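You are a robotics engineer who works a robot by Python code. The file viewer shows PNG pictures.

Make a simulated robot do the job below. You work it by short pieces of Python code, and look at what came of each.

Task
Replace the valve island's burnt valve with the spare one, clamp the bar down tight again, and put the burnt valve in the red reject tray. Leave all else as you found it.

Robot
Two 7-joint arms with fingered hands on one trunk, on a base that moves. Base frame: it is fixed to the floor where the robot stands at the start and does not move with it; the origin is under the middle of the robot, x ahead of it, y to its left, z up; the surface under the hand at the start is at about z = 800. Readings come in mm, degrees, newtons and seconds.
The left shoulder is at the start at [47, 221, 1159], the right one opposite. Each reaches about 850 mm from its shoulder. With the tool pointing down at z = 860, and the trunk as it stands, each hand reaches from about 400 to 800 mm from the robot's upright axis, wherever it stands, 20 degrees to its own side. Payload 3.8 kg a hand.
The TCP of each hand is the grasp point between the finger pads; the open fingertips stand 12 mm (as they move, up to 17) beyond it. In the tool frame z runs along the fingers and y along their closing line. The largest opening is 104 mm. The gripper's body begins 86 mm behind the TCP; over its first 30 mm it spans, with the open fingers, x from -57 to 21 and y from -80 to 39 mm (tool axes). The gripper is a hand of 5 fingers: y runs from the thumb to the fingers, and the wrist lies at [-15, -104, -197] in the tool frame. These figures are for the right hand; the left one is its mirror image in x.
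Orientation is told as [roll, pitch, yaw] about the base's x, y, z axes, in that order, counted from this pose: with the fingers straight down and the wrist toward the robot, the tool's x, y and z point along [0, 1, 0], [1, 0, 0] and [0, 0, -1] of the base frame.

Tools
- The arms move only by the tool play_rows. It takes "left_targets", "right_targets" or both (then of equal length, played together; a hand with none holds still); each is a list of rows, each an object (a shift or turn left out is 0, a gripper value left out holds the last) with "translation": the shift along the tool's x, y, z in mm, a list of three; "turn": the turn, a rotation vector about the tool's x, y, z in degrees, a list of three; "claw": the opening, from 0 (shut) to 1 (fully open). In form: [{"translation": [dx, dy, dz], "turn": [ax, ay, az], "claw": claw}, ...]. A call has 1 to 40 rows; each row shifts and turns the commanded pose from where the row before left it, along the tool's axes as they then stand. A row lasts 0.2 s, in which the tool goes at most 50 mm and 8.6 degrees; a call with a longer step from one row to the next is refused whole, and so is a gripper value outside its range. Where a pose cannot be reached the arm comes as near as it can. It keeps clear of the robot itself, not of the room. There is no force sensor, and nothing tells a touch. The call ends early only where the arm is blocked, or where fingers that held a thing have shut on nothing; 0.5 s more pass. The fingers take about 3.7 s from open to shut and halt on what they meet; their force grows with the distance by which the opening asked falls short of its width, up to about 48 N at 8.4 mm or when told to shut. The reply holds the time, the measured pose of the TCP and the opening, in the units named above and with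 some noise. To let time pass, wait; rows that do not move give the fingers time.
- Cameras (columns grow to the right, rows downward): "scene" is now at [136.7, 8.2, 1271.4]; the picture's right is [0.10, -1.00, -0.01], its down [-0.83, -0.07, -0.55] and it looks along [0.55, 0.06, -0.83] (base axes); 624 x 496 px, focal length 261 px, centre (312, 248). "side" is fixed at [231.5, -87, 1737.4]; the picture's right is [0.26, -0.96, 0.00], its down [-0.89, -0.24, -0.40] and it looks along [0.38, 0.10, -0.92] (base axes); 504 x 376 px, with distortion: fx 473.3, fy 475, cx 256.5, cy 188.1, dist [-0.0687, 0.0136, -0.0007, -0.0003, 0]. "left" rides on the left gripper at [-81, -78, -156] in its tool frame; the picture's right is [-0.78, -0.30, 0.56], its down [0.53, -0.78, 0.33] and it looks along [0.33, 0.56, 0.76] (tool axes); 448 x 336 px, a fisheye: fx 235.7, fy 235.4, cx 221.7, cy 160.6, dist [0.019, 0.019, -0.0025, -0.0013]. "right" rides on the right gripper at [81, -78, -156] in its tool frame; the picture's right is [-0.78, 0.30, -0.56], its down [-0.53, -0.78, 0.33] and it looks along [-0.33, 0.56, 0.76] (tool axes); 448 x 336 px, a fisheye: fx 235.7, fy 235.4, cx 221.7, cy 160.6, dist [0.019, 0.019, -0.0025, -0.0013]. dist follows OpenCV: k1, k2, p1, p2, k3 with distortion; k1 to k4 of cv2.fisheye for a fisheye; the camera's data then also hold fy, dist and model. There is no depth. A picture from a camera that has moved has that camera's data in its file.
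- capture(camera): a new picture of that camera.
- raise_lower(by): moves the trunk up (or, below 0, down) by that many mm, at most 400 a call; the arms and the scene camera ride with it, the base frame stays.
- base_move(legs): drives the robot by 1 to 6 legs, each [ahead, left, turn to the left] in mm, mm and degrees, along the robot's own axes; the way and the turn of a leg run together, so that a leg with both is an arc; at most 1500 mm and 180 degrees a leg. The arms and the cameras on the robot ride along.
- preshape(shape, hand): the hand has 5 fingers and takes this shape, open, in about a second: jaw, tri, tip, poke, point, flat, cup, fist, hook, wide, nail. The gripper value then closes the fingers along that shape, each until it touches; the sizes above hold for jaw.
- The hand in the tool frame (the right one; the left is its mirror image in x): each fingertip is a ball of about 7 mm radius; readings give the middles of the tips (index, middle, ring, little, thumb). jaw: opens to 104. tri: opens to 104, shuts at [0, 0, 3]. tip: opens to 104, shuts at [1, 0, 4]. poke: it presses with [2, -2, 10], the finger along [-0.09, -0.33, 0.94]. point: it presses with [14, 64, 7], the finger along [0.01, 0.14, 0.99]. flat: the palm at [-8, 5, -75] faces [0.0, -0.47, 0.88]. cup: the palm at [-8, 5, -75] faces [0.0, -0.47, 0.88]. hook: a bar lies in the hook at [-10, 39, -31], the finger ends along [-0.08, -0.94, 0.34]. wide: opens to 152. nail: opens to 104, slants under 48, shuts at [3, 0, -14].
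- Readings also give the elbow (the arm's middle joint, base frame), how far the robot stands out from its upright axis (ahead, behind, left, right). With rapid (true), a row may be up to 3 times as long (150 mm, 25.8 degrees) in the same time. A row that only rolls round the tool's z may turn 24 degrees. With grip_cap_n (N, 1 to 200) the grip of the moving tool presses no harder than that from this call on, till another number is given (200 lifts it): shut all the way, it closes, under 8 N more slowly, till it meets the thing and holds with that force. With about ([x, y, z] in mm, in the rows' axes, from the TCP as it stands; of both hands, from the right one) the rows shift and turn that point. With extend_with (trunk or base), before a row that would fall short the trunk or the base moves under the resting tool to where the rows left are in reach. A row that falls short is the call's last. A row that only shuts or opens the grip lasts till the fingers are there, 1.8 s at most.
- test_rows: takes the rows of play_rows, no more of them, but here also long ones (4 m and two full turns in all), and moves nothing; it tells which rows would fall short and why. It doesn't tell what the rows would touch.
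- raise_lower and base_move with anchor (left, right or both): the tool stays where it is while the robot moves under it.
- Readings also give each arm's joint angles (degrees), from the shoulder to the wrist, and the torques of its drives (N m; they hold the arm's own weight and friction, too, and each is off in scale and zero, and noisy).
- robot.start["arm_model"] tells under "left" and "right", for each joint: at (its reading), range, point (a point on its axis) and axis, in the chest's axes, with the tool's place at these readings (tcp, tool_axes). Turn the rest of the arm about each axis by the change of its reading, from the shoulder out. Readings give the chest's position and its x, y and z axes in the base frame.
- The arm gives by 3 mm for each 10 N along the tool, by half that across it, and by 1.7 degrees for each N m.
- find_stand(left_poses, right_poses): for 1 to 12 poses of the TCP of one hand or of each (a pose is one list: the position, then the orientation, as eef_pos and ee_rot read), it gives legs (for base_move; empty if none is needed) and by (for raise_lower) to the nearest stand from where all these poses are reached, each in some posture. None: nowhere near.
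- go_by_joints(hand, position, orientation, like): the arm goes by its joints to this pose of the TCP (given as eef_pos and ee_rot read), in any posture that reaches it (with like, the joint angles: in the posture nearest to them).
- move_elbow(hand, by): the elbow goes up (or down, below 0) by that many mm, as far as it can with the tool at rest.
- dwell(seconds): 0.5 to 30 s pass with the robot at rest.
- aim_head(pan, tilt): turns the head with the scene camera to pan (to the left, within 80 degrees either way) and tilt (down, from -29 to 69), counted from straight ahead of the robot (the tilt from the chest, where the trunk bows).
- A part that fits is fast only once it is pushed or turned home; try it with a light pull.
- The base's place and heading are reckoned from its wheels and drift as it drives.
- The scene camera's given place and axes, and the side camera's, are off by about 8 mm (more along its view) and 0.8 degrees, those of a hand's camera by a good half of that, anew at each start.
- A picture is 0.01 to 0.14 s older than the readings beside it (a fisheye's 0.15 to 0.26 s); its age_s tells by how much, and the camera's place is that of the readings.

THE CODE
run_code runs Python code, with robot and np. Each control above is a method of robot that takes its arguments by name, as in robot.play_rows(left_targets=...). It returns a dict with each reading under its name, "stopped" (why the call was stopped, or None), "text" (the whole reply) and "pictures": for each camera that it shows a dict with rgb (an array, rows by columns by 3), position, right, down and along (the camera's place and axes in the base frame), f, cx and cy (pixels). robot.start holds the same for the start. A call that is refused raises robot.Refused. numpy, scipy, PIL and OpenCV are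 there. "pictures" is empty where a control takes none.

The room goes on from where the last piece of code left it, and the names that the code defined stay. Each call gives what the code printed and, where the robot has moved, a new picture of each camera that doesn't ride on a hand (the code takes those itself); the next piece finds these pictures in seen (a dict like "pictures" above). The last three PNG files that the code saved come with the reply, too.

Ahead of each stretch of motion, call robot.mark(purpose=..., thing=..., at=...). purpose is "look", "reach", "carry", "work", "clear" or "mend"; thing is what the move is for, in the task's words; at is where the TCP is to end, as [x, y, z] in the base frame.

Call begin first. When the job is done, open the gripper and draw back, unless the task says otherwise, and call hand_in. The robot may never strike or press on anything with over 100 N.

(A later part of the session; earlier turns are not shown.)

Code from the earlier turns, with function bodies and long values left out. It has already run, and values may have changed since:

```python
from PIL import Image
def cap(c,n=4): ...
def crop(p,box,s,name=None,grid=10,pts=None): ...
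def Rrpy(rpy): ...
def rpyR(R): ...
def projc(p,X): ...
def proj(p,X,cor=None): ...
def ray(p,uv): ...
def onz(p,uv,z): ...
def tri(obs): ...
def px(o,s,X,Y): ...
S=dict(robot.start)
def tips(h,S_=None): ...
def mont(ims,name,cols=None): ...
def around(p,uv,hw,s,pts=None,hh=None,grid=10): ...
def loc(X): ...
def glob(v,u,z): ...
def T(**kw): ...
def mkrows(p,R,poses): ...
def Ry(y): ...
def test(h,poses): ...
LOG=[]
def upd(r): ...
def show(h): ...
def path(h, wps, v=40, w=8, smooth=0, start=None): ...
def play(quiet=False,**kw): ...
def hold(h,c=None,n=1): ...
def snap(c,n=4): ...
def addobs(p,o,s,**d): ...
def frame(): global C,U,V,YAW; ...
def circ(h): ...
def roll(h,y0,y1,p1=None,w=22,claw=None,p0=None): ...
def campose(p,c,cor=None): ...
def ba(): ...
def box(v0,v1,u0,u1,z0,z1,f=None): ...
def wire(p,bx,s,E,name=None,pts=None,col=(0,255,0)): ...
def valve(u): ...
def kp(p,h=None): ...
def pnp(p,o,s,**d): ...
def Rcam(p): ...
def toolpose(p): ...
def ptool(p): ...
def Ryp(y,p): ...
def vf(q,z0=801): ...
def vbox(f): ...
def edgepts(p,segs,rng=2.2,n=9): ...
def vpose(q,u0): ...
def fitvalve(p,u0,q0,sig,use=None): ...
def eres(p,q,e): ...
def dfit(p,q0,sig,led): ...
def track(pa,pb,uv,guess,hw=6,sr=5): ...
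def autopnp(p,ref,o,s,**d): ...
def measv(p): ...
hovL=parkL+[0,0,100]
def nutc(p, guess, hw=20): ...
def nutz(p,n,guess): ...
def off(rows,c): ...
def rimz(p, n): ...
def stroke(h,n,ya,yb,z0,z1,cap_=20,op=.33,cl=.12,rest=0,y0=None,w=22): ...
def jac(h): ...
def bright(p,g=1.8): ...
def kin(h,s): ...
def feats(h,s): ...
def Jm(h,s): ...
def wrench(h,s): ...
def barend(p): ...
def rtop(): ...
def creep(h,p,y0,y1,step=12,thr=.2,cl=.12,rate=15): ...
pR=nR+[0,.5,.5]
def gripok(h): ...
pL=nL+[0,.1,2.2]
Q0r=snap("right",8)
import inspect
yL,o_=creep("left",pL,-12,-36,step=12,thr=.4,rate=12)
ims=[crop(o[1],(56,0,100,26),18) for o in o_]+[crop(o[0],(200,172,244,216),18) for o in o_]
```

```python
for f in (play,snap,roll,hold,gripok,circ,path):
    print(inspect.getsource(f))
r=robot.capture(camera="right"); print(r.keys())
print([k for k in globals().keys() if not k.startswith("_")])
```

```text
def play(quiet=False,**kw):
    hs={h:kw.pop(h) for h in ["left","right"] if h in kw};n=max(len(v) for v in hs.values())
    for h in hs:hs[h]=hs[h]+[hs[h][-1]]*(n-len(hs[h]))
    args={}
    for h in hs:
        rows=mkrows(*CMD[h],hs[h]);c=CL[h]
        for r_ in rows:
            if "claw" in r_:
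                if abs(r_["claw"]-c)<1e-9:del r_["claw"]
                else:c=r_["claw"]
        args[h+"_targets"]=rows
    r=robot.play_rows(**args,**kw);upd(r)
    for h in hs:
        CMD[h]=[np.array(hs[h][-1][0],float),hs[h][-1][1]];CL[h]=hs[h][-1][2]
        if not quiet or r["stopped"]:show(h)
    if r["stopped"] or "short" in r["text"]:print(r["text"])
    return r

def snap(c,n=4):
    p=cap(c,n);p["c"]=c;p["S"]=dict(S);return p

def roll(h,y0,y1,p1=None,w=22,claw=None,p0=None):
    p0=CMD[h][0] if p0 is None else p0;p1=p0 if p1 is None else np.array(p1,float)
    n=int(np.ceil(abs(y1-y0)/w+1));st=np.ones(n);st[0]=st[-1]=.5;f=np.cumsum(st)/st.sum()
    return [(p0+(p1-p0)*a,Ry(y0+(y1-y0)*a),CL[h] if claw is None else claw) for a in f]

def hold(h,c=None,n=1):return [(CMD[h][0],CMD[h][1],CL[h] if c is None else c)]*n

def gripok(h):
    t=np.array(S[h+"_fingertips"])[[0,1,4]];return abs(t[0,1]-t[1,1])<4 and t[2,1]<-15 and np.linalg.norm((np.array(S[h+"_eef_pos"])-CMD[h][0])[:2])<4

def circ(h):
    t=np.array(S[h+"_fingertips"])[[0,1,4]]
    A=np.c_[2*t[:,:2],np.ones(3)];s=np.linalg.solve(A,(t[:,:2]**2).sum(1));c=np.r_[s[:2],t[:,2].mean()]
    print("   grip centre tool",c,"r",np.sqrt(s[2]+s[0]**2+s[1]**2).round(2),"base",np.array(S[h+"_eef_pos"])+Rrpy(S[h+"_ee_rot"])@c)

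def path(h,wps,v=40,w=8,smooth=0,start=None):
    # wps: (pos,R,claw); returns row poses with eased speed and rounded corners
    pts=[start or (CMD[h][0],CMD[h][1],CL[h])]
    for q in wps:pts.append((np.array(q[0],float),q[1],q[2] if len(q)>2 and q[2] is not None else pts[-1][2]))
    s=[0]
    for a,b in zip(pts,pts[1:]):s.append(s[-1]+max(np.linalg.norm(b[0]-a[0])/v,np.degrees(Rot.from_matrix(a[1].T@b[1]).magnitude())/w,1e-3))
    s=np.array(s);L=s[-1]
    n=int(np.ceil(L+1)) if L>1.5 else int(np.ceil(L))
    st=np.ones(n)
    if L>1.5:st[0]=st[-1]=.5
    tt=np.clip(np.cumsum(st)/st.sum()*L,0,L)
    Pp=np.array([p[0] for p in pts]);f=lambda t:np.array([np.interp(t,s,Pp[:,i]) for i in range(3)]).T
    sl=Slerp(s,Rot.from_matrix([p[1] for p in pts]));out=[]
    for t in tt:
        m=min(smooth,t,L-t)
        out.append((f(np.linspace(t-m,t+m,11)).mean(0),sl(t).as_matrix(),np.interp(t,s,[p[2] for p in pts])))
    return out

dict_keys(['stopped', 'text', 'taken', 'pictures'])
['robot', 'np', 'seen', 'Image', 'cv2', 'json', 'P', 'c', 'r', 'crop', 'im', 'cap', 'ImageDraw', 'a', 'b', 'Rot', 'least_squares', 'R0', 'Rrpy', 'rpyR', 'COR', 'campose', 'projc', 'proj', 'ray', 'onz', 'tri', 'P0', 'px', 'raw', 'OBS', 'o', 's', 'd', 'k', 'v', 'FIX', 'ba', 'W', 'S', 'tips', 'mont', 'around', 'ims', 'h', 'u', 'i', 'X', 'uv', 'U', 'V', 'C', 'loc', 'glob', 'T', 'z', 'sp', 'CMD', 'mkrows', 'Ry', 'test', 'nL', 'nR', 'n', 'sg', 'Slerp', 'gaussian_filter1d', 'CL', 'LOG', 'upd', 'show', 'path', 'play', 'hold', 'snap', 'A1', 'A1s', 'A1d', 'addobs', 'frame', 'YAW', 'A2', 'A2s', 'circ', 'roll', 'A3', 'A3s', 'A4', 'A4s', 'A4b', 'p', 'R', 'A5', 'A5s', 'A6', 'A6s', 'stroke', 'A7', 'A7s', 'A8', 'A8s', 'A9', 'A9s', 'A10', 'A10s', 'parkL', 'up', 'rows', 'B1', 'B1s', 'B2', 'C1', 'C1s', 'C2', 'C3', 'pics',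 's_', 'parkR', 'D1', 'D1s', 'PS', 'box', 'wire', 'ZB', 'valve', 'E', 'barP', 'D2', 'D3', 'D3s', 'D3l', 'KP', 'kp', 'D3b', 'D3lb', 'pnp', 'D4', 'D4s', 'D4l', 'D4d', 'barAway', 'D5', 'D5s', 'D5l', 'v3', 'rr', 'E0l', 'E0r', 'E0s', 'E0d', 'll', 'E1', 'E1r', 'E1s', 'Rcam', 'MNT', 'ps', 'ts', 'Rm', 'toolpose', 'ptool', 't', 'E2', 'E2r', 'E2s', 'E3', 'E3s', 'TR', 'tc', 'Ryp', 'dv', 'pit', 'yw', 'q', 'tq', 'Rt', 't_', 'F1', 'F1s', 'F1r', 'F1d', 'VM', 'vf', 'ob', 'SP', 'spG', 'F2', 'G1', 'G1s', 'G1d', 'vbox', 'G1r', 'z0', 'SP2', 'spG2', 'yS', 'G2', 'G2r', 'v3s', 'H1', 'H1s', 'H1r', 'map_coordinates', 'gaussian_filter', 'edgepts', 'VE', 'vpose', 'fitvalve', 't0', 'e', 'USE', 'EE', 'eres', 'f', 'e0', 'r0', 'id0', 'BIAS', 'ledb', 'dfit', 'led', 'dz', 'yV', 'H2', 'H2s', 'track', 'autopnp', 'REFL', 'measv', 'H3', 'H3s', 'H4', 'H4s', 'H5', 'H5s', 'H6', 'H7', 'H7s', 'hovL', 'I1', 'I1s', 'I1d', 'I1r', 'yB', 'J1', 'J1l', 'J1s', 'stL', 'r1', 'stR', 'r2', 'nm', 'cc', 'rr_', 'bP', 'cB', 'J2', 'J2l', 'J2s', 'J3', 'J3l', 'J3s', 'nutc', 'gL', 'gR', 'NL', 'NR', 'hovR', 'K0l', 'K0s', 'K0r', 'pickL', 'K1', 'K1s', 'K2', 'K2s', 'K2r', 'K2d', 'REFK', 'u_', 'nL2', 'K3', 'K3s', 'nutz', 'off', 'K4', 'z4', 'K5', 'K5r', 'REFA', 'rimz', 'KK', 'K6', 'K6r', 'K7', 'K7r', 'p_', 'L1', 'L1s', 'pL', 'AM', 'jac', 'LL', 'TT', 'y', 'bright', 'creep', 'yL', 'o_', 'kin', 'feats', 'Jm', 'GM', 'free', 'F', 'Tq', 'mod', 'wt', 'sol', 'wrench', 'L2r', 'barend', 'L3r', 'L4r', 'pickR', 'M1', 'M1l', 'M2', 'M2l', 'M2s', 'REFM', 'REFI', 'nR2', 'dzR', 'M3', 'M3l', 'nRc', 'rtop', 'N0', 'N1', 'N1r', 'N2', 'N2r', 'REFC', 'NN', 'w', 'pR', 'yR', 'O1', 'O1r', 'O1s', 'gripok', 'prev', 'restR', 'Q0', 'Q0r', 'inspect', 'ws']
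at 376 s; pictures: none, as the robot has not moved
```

```python
print(len(LOG), type(LOG[0]), list(LOG[0].keys()) if isinstance(LOG[0],dict) else None)
def line(i,h):
    s=LOG[i];t=np.array(s[h+"_fingertips"])[[0,1,4]]
    print(i,s.get("time"),h[0],np.round(s[h+"_eef_pos"],1),s[h+"_ee_rot"][2],"W",wrench(h,s)[[0,1,2,5]],"tips",t.tolist())
for i in range(len(LOG)-40,len(LOG)):
    s=LOG[i]
    for h in ("left","right"):
        if np.linalg.norm(np.array(s[h+"_eef_pos"])[:2]-(pL if h=="left" else pR)[:2])<10: line(i,h)
print("start")
for i in range(0,22):
    s=LOG[i]
    for h in ("left","right"):
        if np.linalg.norm(np.array(s[h+"_eef_pos"])[:2]-(pL if h=="left" else pR)[:2])<10: line(i,h)
```

```text
115 <class 'dict'> ['stopped', 'text', 't', 'left_eef_pos', 'left_ee_rot', 'left_grip_width', 'left_shape', 'left_fingertips', 'left_joint angles', 'left_joint torques', 'left_elbow', 'right_eef_pos', 'right_ee_rot', 'right_grip_width', 'right_shape', 'right_fingertips', 'right_joint angles', 'right_joint torques', 'right_elbow', 'trunk travel left (down, up)', 'robot x, y, heading', 'stands out', 'chest position', 'chest axes', 'head pan, tilt', 'pictures', 'arm_model']
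75 None l [571.5 143.4 875.8] 25.1 W [ 3.66  1.31  0.23 -0.01] tips [[-9.3, 16.7, 2.4], [10.4, 16.8, 1.9], [-0.4, -17.3, 2.1]]
76 None l [571.7 145.1 877.4] 13.3 W [ 3.9  -0.24 -1.51 -0.06] tips [[-9.3, 16.7, 2.4], [10.1, 16.4, 2.2], [-1.4, -17.5, 1.9]]
77 None l [571.9 145.2 877.5] 1.2 W [ 3.11 -1.75  1.19 -0.12] tips [[-9.3, 16.7, 2.4], [10.1, 16.4, 2.2], [-1.4, -17.5, 1.9]]
78 None l [572.1 145.2 877.4] -11.0 W [ 4.13  0.27 -0.55 -0.02] tips [[-9.2, 15.7, 3.3], [10.1, 16.4, 2.2], [0.2, -17.8, 2.1]]
79 None l [571.3 144.  877.5] -22.8 W [ 6.36 -0.72  0.48 -0.01] tips [[-9.2, 15.7, 3.3], [10.1, 16.4, 2.2], [0.2, -17.8, 2.1]]
80 None l [571.6 144.4 877.4] -34.6 W [ 4.2  -1.55 -1.74 -0.11] tips [[-8.5, 16.5, 2.8], [10.1, 16.4, 2.2], [-1.5, -17.9, 2.4]]
81 None l [572.7 143.7 877. ] 25.0 W [ 4.2   1.75 -0.53  0.03] tips [[-8.0, 15.2, 2.3], [9.8, 15.7, 3.0], [1.1, -18.2, 1.7]]
82 None l [573.  143.7 877.2] 77.9 W [ 0.17  2.92 -0.96  0.04] tips [[-7.6, 17.0, 2.9], [9.8, 15.7, 3.0], [0.2, -18.4, 2.1]]
83 None l [573.4 142.6 907.4] 73.7 W [-0.38  0.3  -1.69 -0.  ] tips [[-8.4, 28.0, 3.5], [9.4, 27.9, 4.0], [-0.7, -28.7, 3.1]]
86 None r [537.9 -37.2 894.3] 47.9 W [ 0.29  0.06  0.24 -0.07] tips [[7.5, 18.3, 2.9], [-9.4, 16.6, 4.1], [-0.2, -18.2, 1.8]]
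87 None r [538.8 -37.8 886.6] 47.9 W [ 0.4   0.21 -0.01 -0.02] tips [[7.5, 18.3, 2.9], [-9.4, 16.6, 4.1], [0.5, -18.0, 2.6]]
88 None r [537.9 -35.9 882.4] 47.8 W [ 0.74  3.23 -4.46 -0.03] tips [[7.9, 16.7, 2.8], [-9.3, 16.4, 4.1], [0.2, -19.2, 2.7]]
89 None r [539.4 -36.1 881.5] -132.1 W [-1.61  0.62 -4.64  0.01] tips [[7.9, 16.7, 2.8], [-9.3, 16.4, 4.1], [0.5, -18.1, 2.0]]
90 None r [536.9 -36.4 880.4] -132.6 W [-3.45  2.42  1.9  -0.08] tips [[8.7, 15.9, 4.8], [-9.3, 16.4, 4.1], [0.5, -18.1, 2.0]]
91 None r [539.2 -36.  878.3] -132.0 W [-4.22 -1.34  2.87 -0.02] tips [[9.2, 17.2, 4.1], [-9.1, 16.2, 3.0], [1.0, -17.9, 1.8]]
92 None r [539.1 -36.1 878.2] -131.8 W [-2.98 -1.67 -0.37  0.03] tips [[9.2, 17.2, 4.1], [-9.6, 16.5, 2.6], [0.5, -19.6, 2.4]]
93 None r [538.  -36.9 878.4] -132.3 W [-0.88 -0.13 -0.81  0.  ] tips [[9.0, 16.9, 3.2], [-8.1, 15.7, 5.1], [1.5, -18.6, 2.6]]
94 None r [538.1 -35.  877.8] -131.8 W [-1.32 -1.95  0.71  0.01] tips [[8.5, 17.2, 3.0], [-8.1, 17.8, 2.0], [1.2, -16.6, 1.6]]
95 None r [534.7 -29.1 878. ] -130.9 W [ 10.17 -10.64  -2.81  -0.01] tips [[7.1, 20.7, 3.7], [-8.7, 9.0, 0.0], [1.3, -14.0, 2.5]]
97 None r [535.  -42.2 877. ] -41.7 W [ 6.2  11.65 -2.66 -0.05] tips [[7.7, 18.0, 5.0], [-9.1, 11.7, 4.2], [-9.9, -10.3, 1.0]]
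98 None r [538.1 -36.7 880.5] 8.2 W [ 0.26  0.33 -0.99 -0.01] tips [[9.5, 26.7, 3.5], [-9.2, 26.1, 3.5], [-0.2, -26.3, 2.7]]
99 None r [537.1 -36.6 878.6] 7.9 W [1.94 0.43 0.16 0.04] tips [[9.1, 16.2, 4.3], [-8.5, 16.6, 3.6], [2.8, -16.6, 3.2]]
100 None r [537.8 -35.1 879.1] -38.0 W [ 0.14 -3.82 -0.74 -0.03] tips [[9.4, 16.6, 3.0], [-9.3, 16.4, 2.8], [-0.3, -16.9, 3.0]]
101 None r [538.6 -34.7 879.2] -84.2 W [-3.28 -3.55  1.06 -0.06] tips [[9.4, 16.6, 3.0], [-9.7, 16.9, 2.7], [0.0, -17.3, 1.1]]
102 None r [540.2 -37.1 877.1] -130.0 W [-5.46 -1.26  1.12 -0.05] tips [[8.0, 16.5, 2.8], [-9.7, 16.9, 2.7], [-0.7, -16.7, 2.8]]
103 None r [537.9 -37.2 878.1] 7.7 W [ 2.94  2.61 -0.28  0.02] tips [[9.6, 15.5, 2.7], [-7.6, 16.2, 3.0], [0.4, -17.7, 2.0]]
104 None r [538.5 -35.2 877.8] -21.8 W [ 0.79 -2.42  3.24 -0.04] tips [[9.0, 16.3, 3.4], [-10.3, 15.5, 2.4], [-0.7, -17.2, 1.7]]
105 None r [538.7 -34.5 877.9] -51.6 W [-0.7  -3.22  3.91 -0.19] tips [[8.9, 15.1, 2.6], [-10.2, 16.8, 3.6], [-4.1, -17.1, 2.1]]
106 None r [538.5 -36.2 878.5] -63.7 W [ 0.73 -2.44  3.05 -0.2 ] tips [[10.4, 14.8, 2.8], [-8.2, 15.3, 3.0], [-4.1, -17.1, 2.1]]
107 None r [536.2 -37.6 879.1] -75.6 W [ 6.64  0.92  1.54 -0.26] tips [[7.5, 15.6, 2.7], [-8.4, 13.6, 3.5], [-4.1, -17.1, 2.1]]
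108 None r [532.8 -36.7 878.9] -87.4 W [13.55  2.15  1.2  -0.25] tips [[9.8, 17.3, 3.7], [-8.8, 11.8, 2.0], [-4.2, -15.5, 2.2]]
110 None l [572.3 144.6 876.8] 8.0 W [ 0.89 -0.2  -1.17  0.03] tips [[-7.7, 28.8, 3.9], [9.5, 29.0, 3.7], [0.2, -30.4, 3.3]]
111 None l [571.8 144.6 876.6] 8.0 W [1.95 0.84 1.44 0.01] tips [[-8.4, 16.1, 3.8], [10.0, 15.7, 2.6], [0.1, -18.1, 3.3]]
112 None l [572.9 146.3 876.8] -11.7 W [ 2.98 -4.45  1.3  -0.19] tips [[-9.4, 15.2, 4.7], [9.6, 13.0, 2.9], [-3.7, -19.1, 3.3]]
113 None l [573.1 145.7 877.6] -23.6 W [ 3.42 -3.48  3.34 -0.22] tips [[-8.0, 16.0, 3.8], [9.1, 13.8, 3.6], [-3.2, -19.6, 3.0]]
114 None l [573.3 145.6 877.5] -35.8 W [ 0.97 -3.99  2.27 -0.32] tips [[-8.0, 16.0, 3.8], [9.1, 13.8, 3.6], [-3.2, -19.6, 3.0]]
start
1 None l [572.9 144.3 900.8] -119.7 W [ 0.46 -0.4  -0.81  0.06] tips [[-9.0, 32.5, 4.6], [8.9, 30.7, 4.7], [0.7, -30.9, 3.9]]
2 None l [573.4 143.2 878.2] -119.8 W [ 0.57 -0.77 -0.24  0.01] tips [[-9.0, 32.5, 4.6], [8.9, 30.7, 4.7], [0.7, -30.9, 3.9]]
3 None l [573.2 143.  878.2] -119.9 W [-2.2  -1.63  1.07  0.08] tips [[-8.8, 16.3, 4.5], [9.6, 14.9, 2.8], [1.1, -19.2, 3.1]]
4 None l [572.7 145.5 877.8] 0.2 W [-1.23 -5.28 -1.07 -0.01] tips [[-10.4, 16.3, 4.2], [9.2, 14.6, 2.0], [0.5, -17.8, 3.8]]
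5 None l [571.8 143.2 879.3] 120.2 W [ 1.29 -1.95  1.14  0.04] tips [[-8.2, 17.2, 4.6], [10.4, 15.1, 4.2], [-0.8, -18.3, 2.4]]
6 None l [572.5 145.6 880.9] -119.9 W [-1.14 -5.17 -0.97  0.03] tips [[-9.1, 16.6, 2.8], [8.8, 17.1, 2.7], [-0.3, -18.0, 2.0]]
7 None l [573.  143.6 883.3] 119.8 W [-2.39  0.59  3.01  0.11] tips [[-8.9, 17.2, 3.9], [9.8, 17.7, 2.7], [-2.5, -17.7, 3.3]]
8 None l [573.5 144.7 881.8] 120.0 W [-0.62 -0.83 10.5   0.06] tips [[-8.3, 15.5, 3.4], [9.6, 17.0, 3.2], [1.0, -18.6, 3.2]]
9 None l [573.6 143.3 882.1] 119.8 W [ 4.18  0.17  6.45 -0.04] tips [[-9.1, 16.6, 4.0], [8.0, 16.3, 3.2], [0.3, -17.7, 2.8]]
10 None l [572.6 144.9 883.5] 120.1 W [ 2.06 -2.33  9.12  0.06] tips [[-9.1, 16.6, 4.0], [7.5, 16.6, 4.9], [0.3, -17.7, 2.8]]
11 None l [570.7 143.7 887.8] 119.9 W [-0.67  0.25 -0.66 -0.02] tips [[-8.9, 17.2, 3.3], [9.5, 16.2, 2.6], [-2.0, -17.7, 2.1]]
16 None r [539.3 -34.7 906.3] -135.1 W [ 0.19  0.53 -0.63  0.09] tips [[8.0, 29.7, 4.2], [-9.3, 29.6, 4.1], [-0.5, -30.5, 3.3]]
17 None r [538.3 -37.6 880.1] -135.0 W [-1.89  0.01  0.42  0.04] tips [[8.7, 14.7, 3.4], [-9.6, 15.8, 3.3], [0.2, -18.2, 3.3]]
18 None r [538.1 -36.3 879.8] 48.4 W [ 1.57 -1.05 -0.97  0.  ] tips [[8.7, 14.7, 3.4], [-9.2, 16.3, 3.9], [0.4, -18.3, 2.3]]
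19 None r [537.6 -37.7 879. ] 48.4 W [ 1.21  1.02 -0.36  0.13] tips [[9.2, 16.1, 3.6], [-9.2, 16.3, 3.9], [0.3, -18.5, 3.3]]
20 None r [539.5 -35.9 878.5] 48.4 W [3.77 0.62 0.64 0.07] tips [[10.2, 16.0, 4.8], [-9.7, 16.7, 4.2], [0.3, -18.5, 3.3]]
21 None r [536.5 -36.3 880.1] 48.1 W [ 2.92 -0.1   1.02 -0.02] tips [[9.1, 17.1, 3.5], [-8.5, 16.9, 3.6], [0.3, -18.5, 3.3]]
at 376 s; pictures: none, as the robot has not moved
```

```python
n1=snap("right",8)
PP=[Q0r,o_[0][1],o_[1][1],n1]
print([ (p["S"]["t"],p["S"]["left_ee_rot"][2],p["S"]["right_eef_pos"]) for p in PP])
def big(p,box,s):
    return Image.fromarray(p["rgb"]).crop(box).resize(((box[2]-box[0])*s,(box[3]-box[1])*s),Image.LANCZOS)
mont([big(p,(63,0,93,22),14) for p in PP]+[big(p,(141,92,171,124),14) for p in PP],"a.png",cols=4)
```

```text
[(371.0, 8.0, [470.8, -133.3, 927.4]), (374.8, -23.6, [470.8, -132.9, 927.5]), (375.7, -35.8, [471.0, -132.9, 927.3]), (375.7, -35.8, [471.0, -132.9, 927.3])]
at 376 s; pictures: a.png
```

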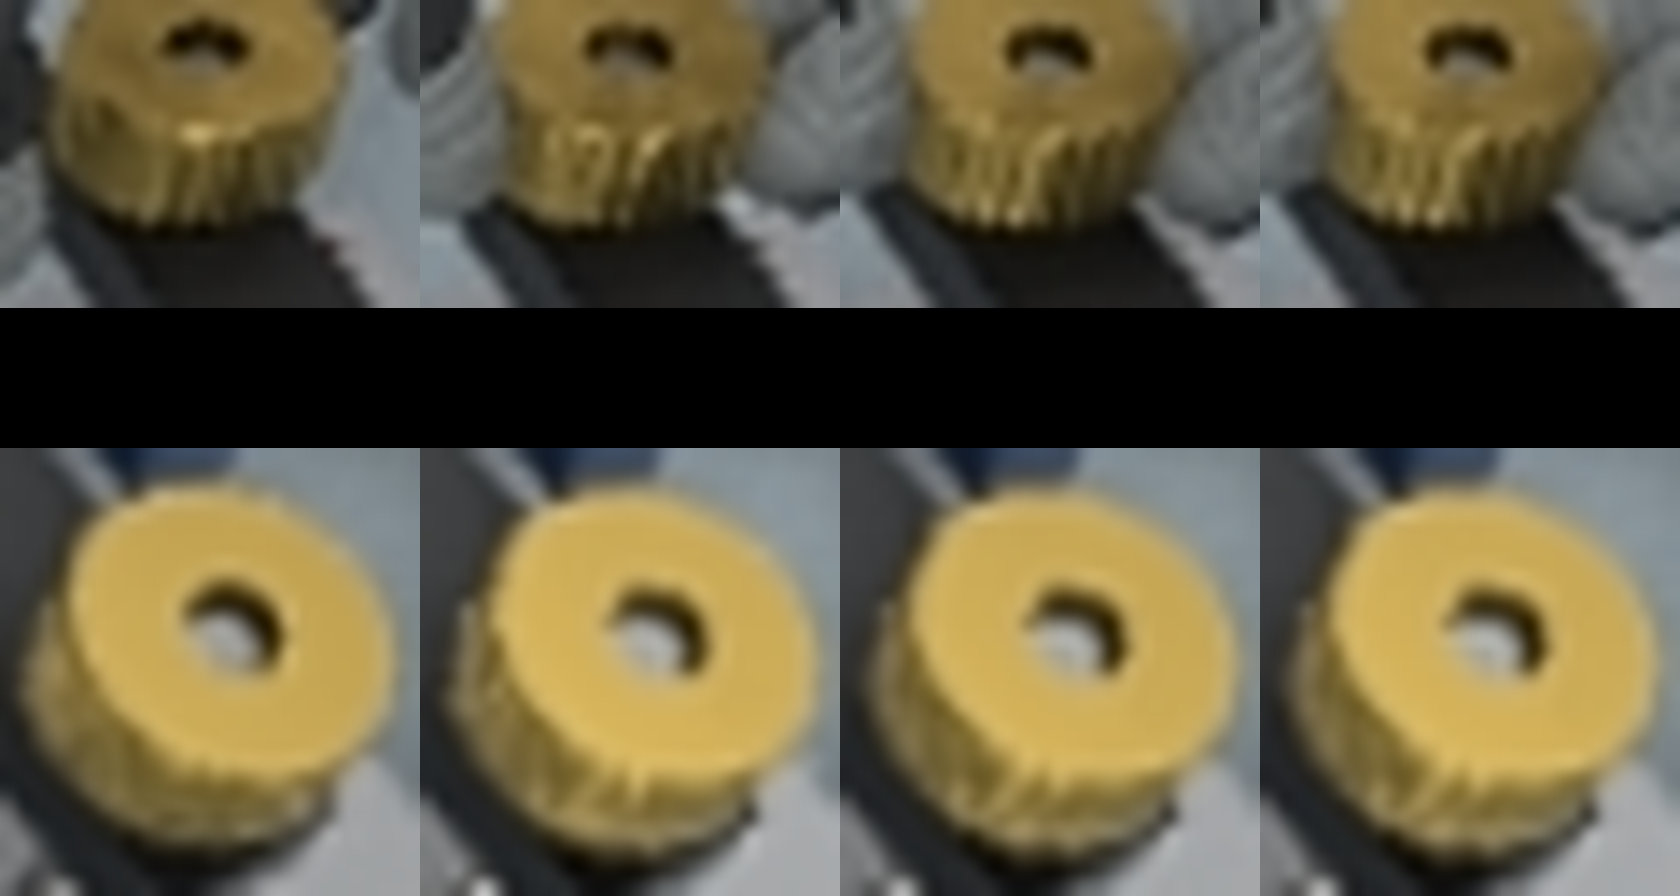

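```python
robot.mark(purpose="work",thing="left thumb nut of the clamp bar",at=[float(x) for x in pL])
pL2=pL+np.array([0,.5,.6])
rows=hold("left",.38)+roll("left",-36,8,p1=pL2,claw=.38)+[(pL2,Ry(8),.38)]+[(pL2,Ry(8),.12)]*2
r=play(left=rows,grip_cap_n=30)
line(len(LOG)-1,"left"); circ("left"); print(gripok("left"))
if gripok("left") and not r["stopped"]:
    yL,o1=creep("left",pL2,8,-12,step=20,thr=.45,rate=12)
    if gripok("left"):
        yL,o2=creep("left",pL2,-12,-24,step=12,thr=.45,rate=12)
```

```text
left t 379.6 stop None pos [571.9, 145.2, 877.8] rot [0.2, 0.0, 7.9] err [-0.7  0.8 -5. ] w 18.0
   tips [[-9.3, 16.1, 3.6], [7.3, 16.3, 2.4], [25.0, -5.7, -63.2], [36.5, -7.9, -68.5], [0.5, -18.2, 2.0]] 
   q [93.7, 44.4, -99.1, 102.5, 48.1, -67.6, 77.6] tau [22.88, -0.24, 12.71, -0.08, -1.61, 0.46, 0.15] elb [278.3, 406.2, 1139.4] chest [7.1, 0.7, 1163.0]
115 None l [571.9 145.2 877.8] 7.9 W [ 3.76 -0.57  0.94 -0.03] tips [[-9.3, 16.1, 3.6], [7.3, 16.3, 2.4], [0.5, -18.2, 2.0]]
   grip centre tool [-0.8  -0.02  2.67] r 18.22 base [571.99 144.41 875.13]
True
-12 wrench [ 2.52 -2.34  0.5   0.01 -0.   -0.09] tips [[-9.4, 16.7, 4.0], [9.1, 13.9, 3.7], [-6.4, -17.7, 2.0]] err [-0.7  2.1 -4.7] -11.6
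-24 wrench [ 1.95  0.85  2.32  0.01  0.   -0.2 ] tips [[-7.9, 16.0, 3.7], [10.7, 15.0, 3.0], [-6.6, -16.8, 1.8]] err [ 0.  -0.7 -4.7] -23.7
at 382 s; pictures: scene, side
```

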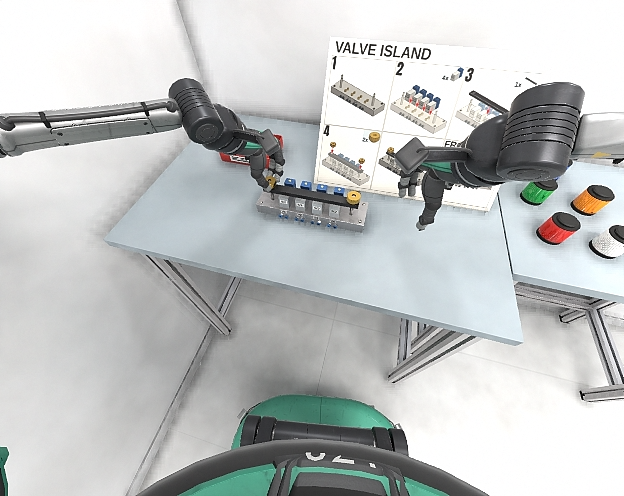

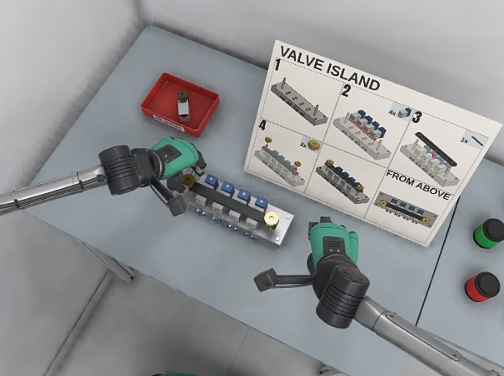

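```python
robot.mark(purpose="clear",thing="left thumb nut of the clamp bar",at=[float(x) for x in hovL])
st=(pL2,Ry(-24),.45)
rows=hold("left",.45)+path("left",[(pL2+[0,0,32],Ry(-22),.45),(hovL,Ry(-10),.6)],v=25,smooth=.4,start=st)
for q in rows: print(q[0].round(1),round(q[2],2))
r=play(left=rows)
Z1=rtop(); Z1r=snap("right",8); Zs=snap("scene",8); Zd=snap("side",8)
print("nut tops",rimz(Z1,"nL"),rimz(Z1,"nR"))
wire(Z1,(235,0,435,170),6,box(-10,10,-106,106,856.5,866.3),"a.png")
crop(Z1r,(40,0,220,170),6,"b.png")
mont([crop(Zs,(205,115,385,245),5),crop(Zd,(130,60,310,260),4.5)],"c.png")
```

```text
[572.6 144.4 882.8] 0.45
[572.6 144.4 894. ] 0.45
[570.1 146.9 912.6] 0.45
[555.8 161.3 913.9] 0.49
[540.  177.2 913.1] 0.52
[524.3 193.1 912.2] 0.55
[508.5 208.9 911.4] 0.58
[500.6 216.8 911. ] 0.6
left t 384.8 stop None pos [501.0, 218.1, 908.7] rot [0.0, -0.3, -10.0] err [ 0.36  1.27 -2.3 ] w 61.6
   tips [[-9.0, 37.0, 4.0], [8.7, 37.9, 3.9], [24.8, -7.9, -55.8], [36.5, -7.9, -61.4], [0.3, -38.8, 3.1]] 
   q [96.9, 70.4, -98.5, 121.4, 56.4, -56.3, 52.0] tau [15.26, -0.95, 10.8, 0.7, -0.53, 0.5, 0.03] elb [172.4, 486.6, 1148.6] chest [8.6, 0.5, 1163.0]
pnp [ 0.07 -0.77 -0.23  0.07 -0.01 -0.04] res 0.17973100902605665
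nut tops 879.9 880.4
at 385 s; pictures: scene, side, a.png, b.png, c.png
```

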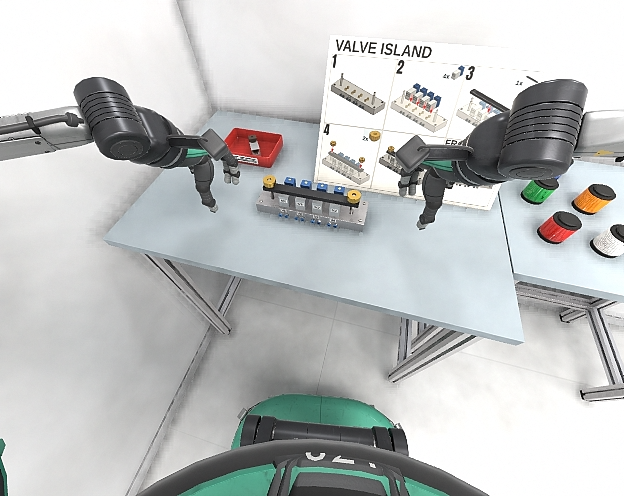

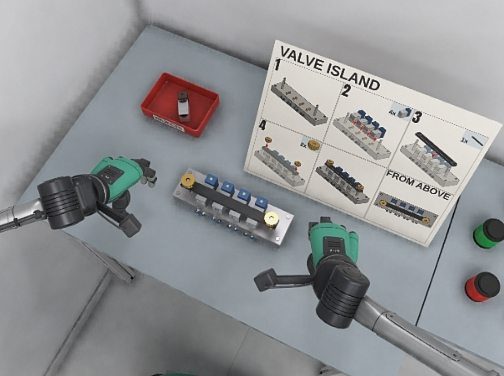

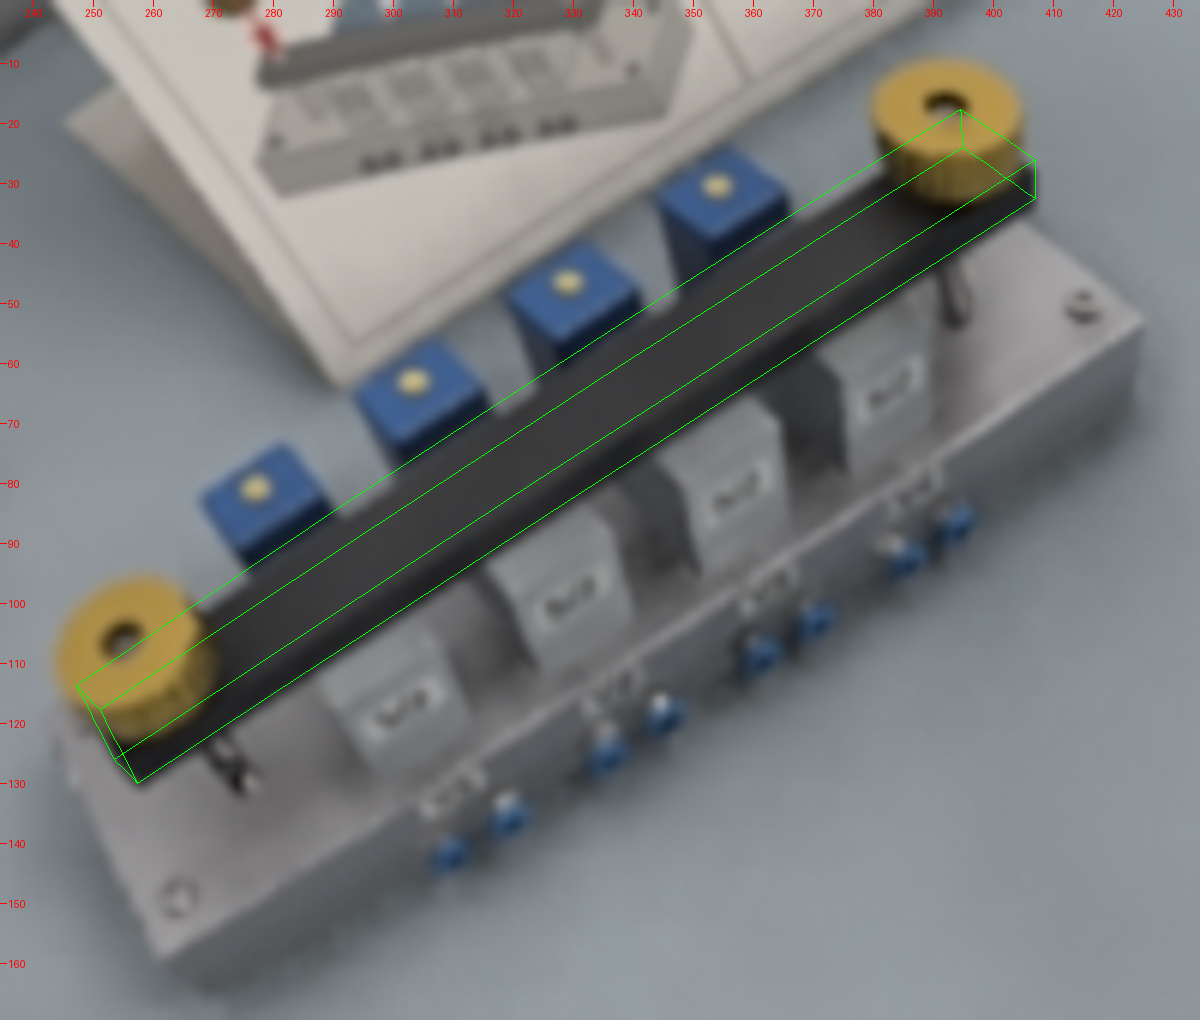

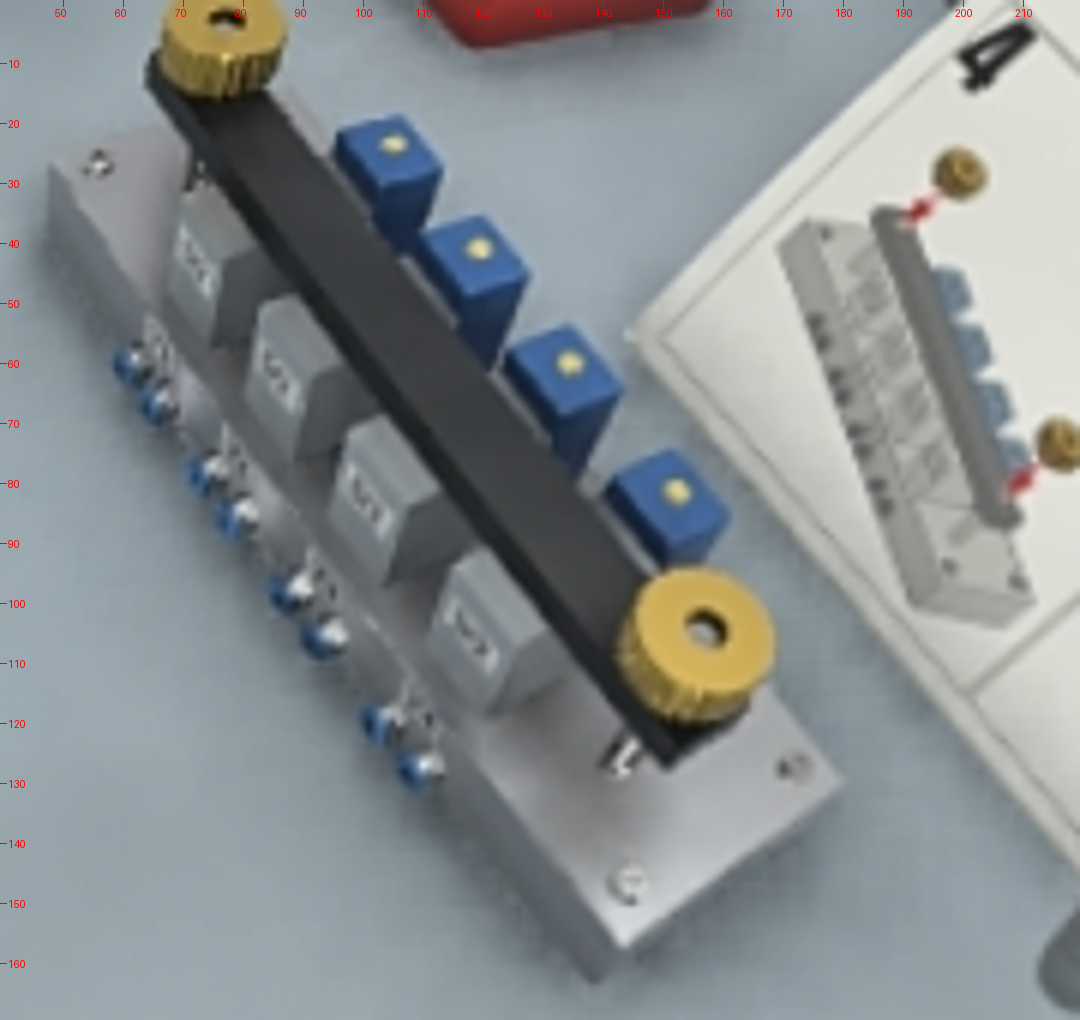

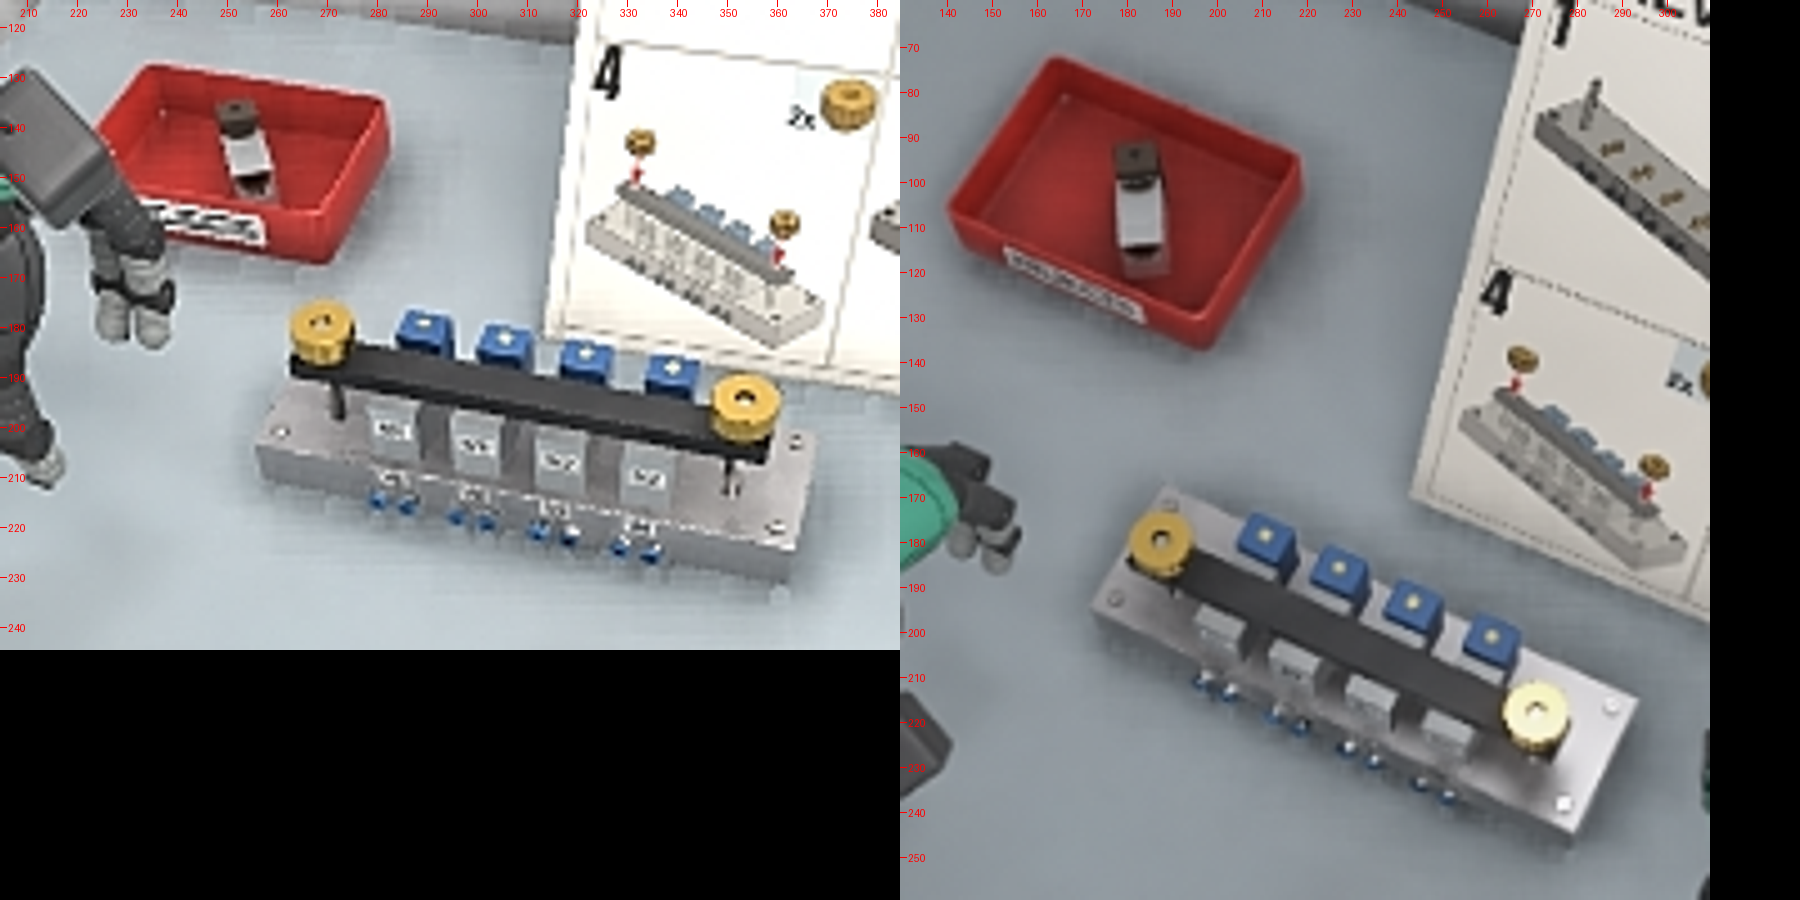

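```python
s0=robot.start["pictures"]
f=lambda p,s:Image.fromarray(p["rgb"]).resize((int(p["rgb"].shape[1]*s),int(p["rgb"].shape[0]*s)),Image.BICUBIC)
mont([f(s0["side"],1.8),f(Zd,1.8),f(s0["scene"],1.4),f(Zs,1.4)],"a.png",cols=2)
mont([crop(s0["side"],(165,160,305,255),6),crop(Zd,(165,160,305,255),6),crop(s0["scene"],(245,160,385,245),6),crop(Zs,(245,160,385,245),6)],"b.png",cols=2)
```

```text
at 385 s; pictures: a.png, b.png
```

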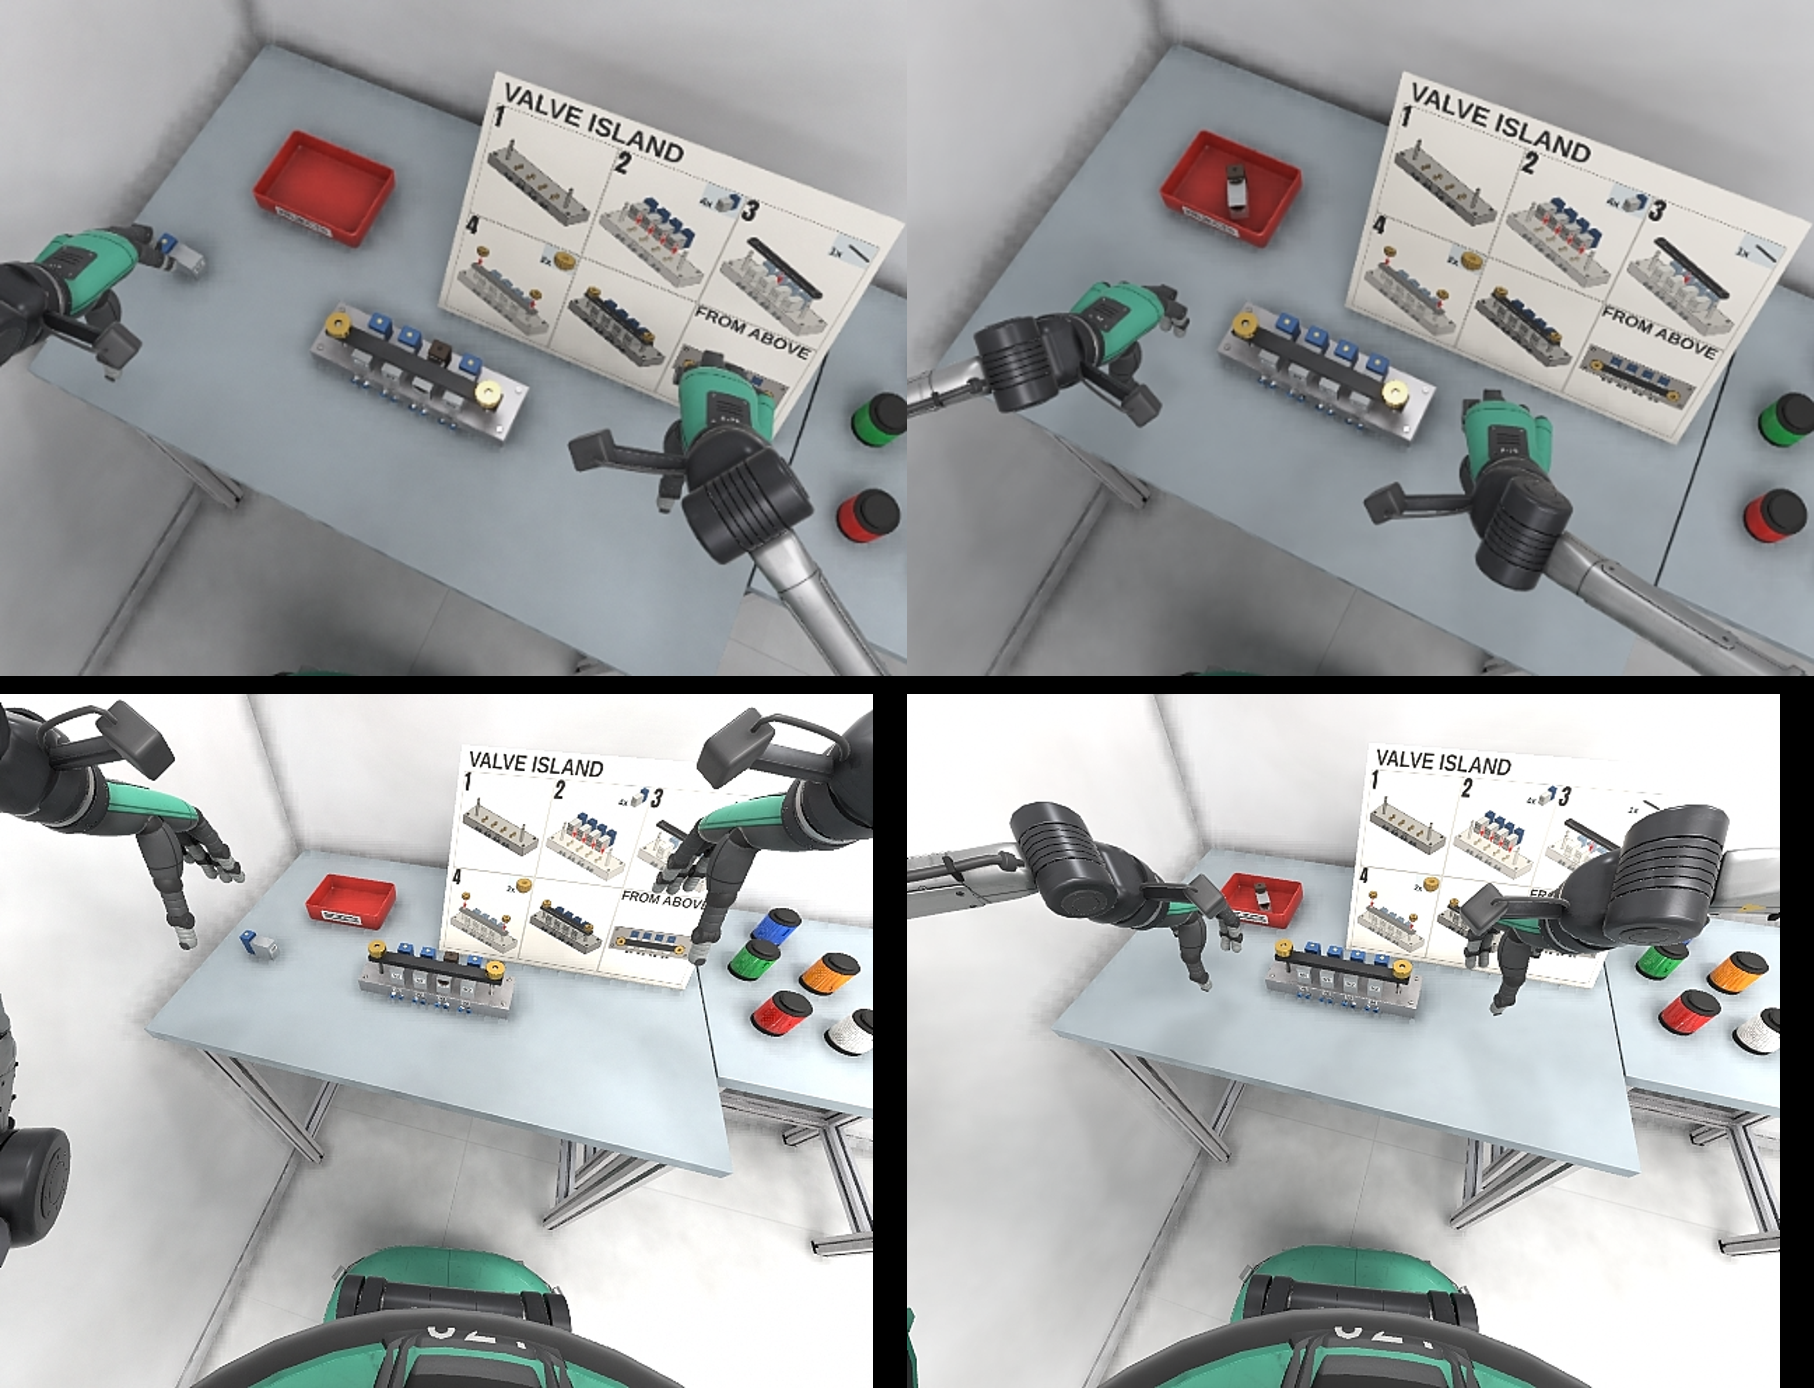

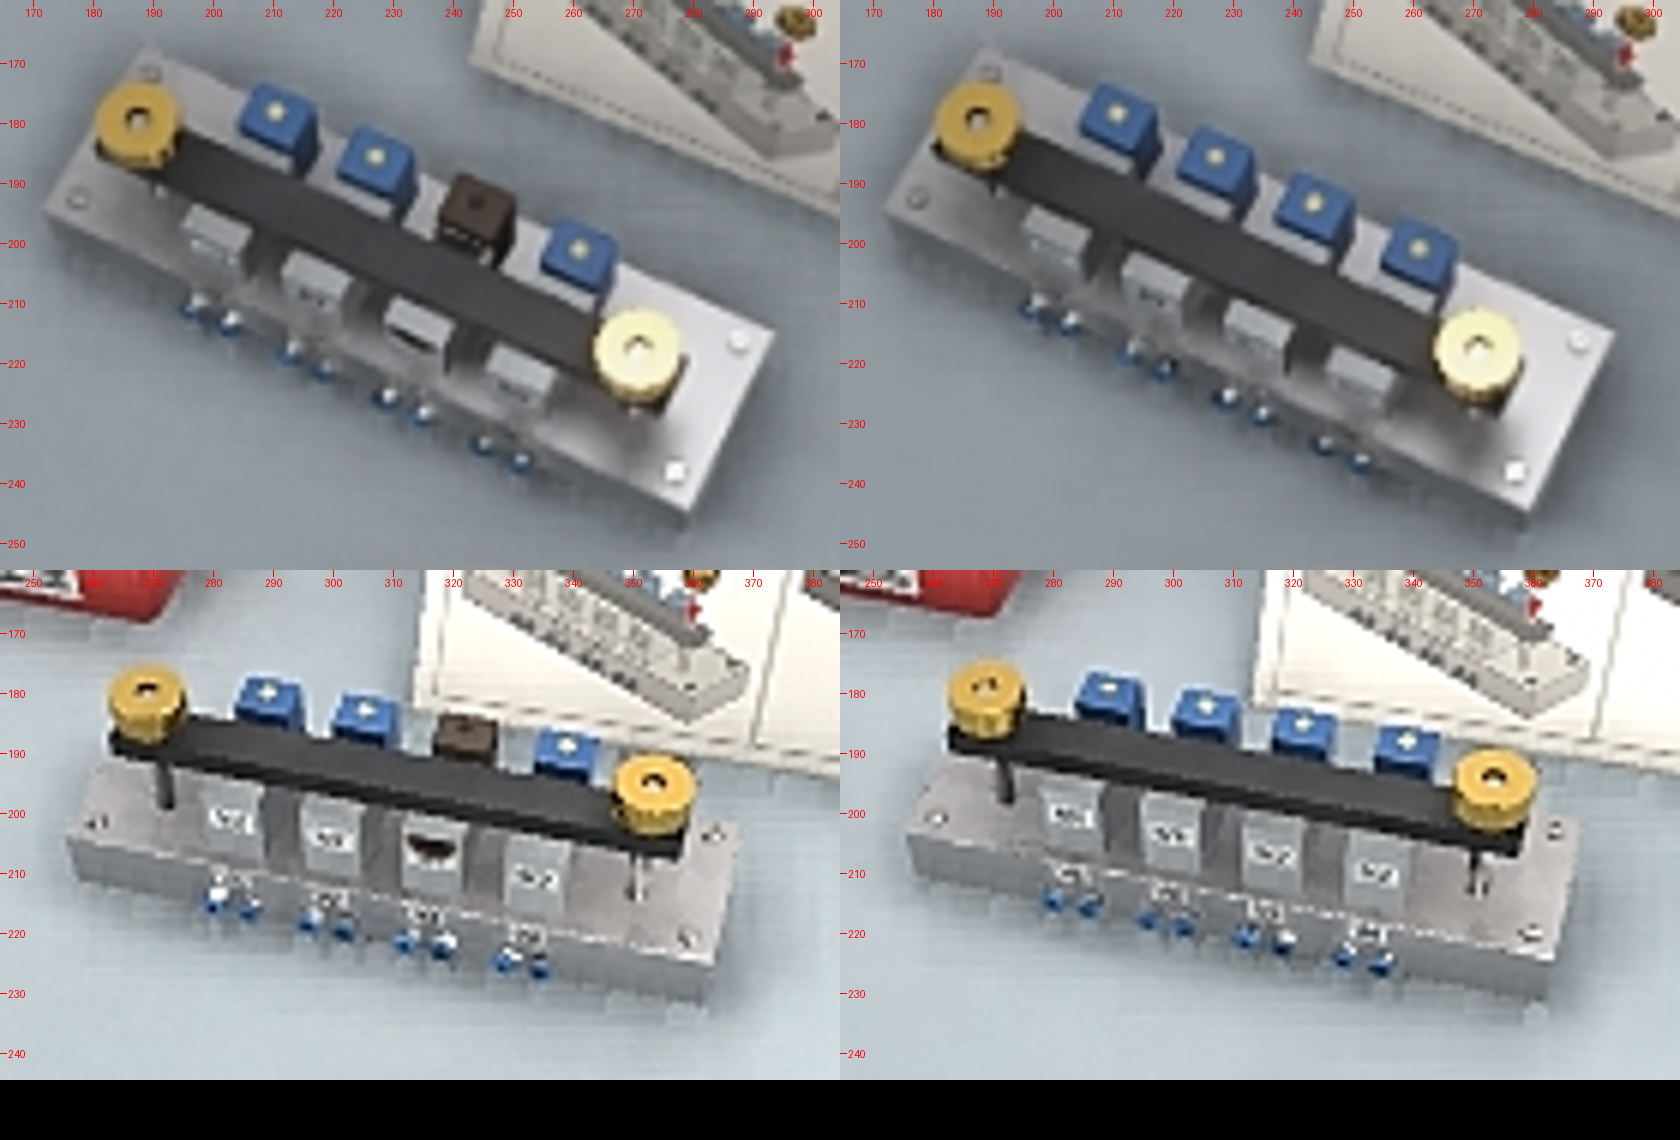

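Request:
hand_in()

```text
Handed in.
```

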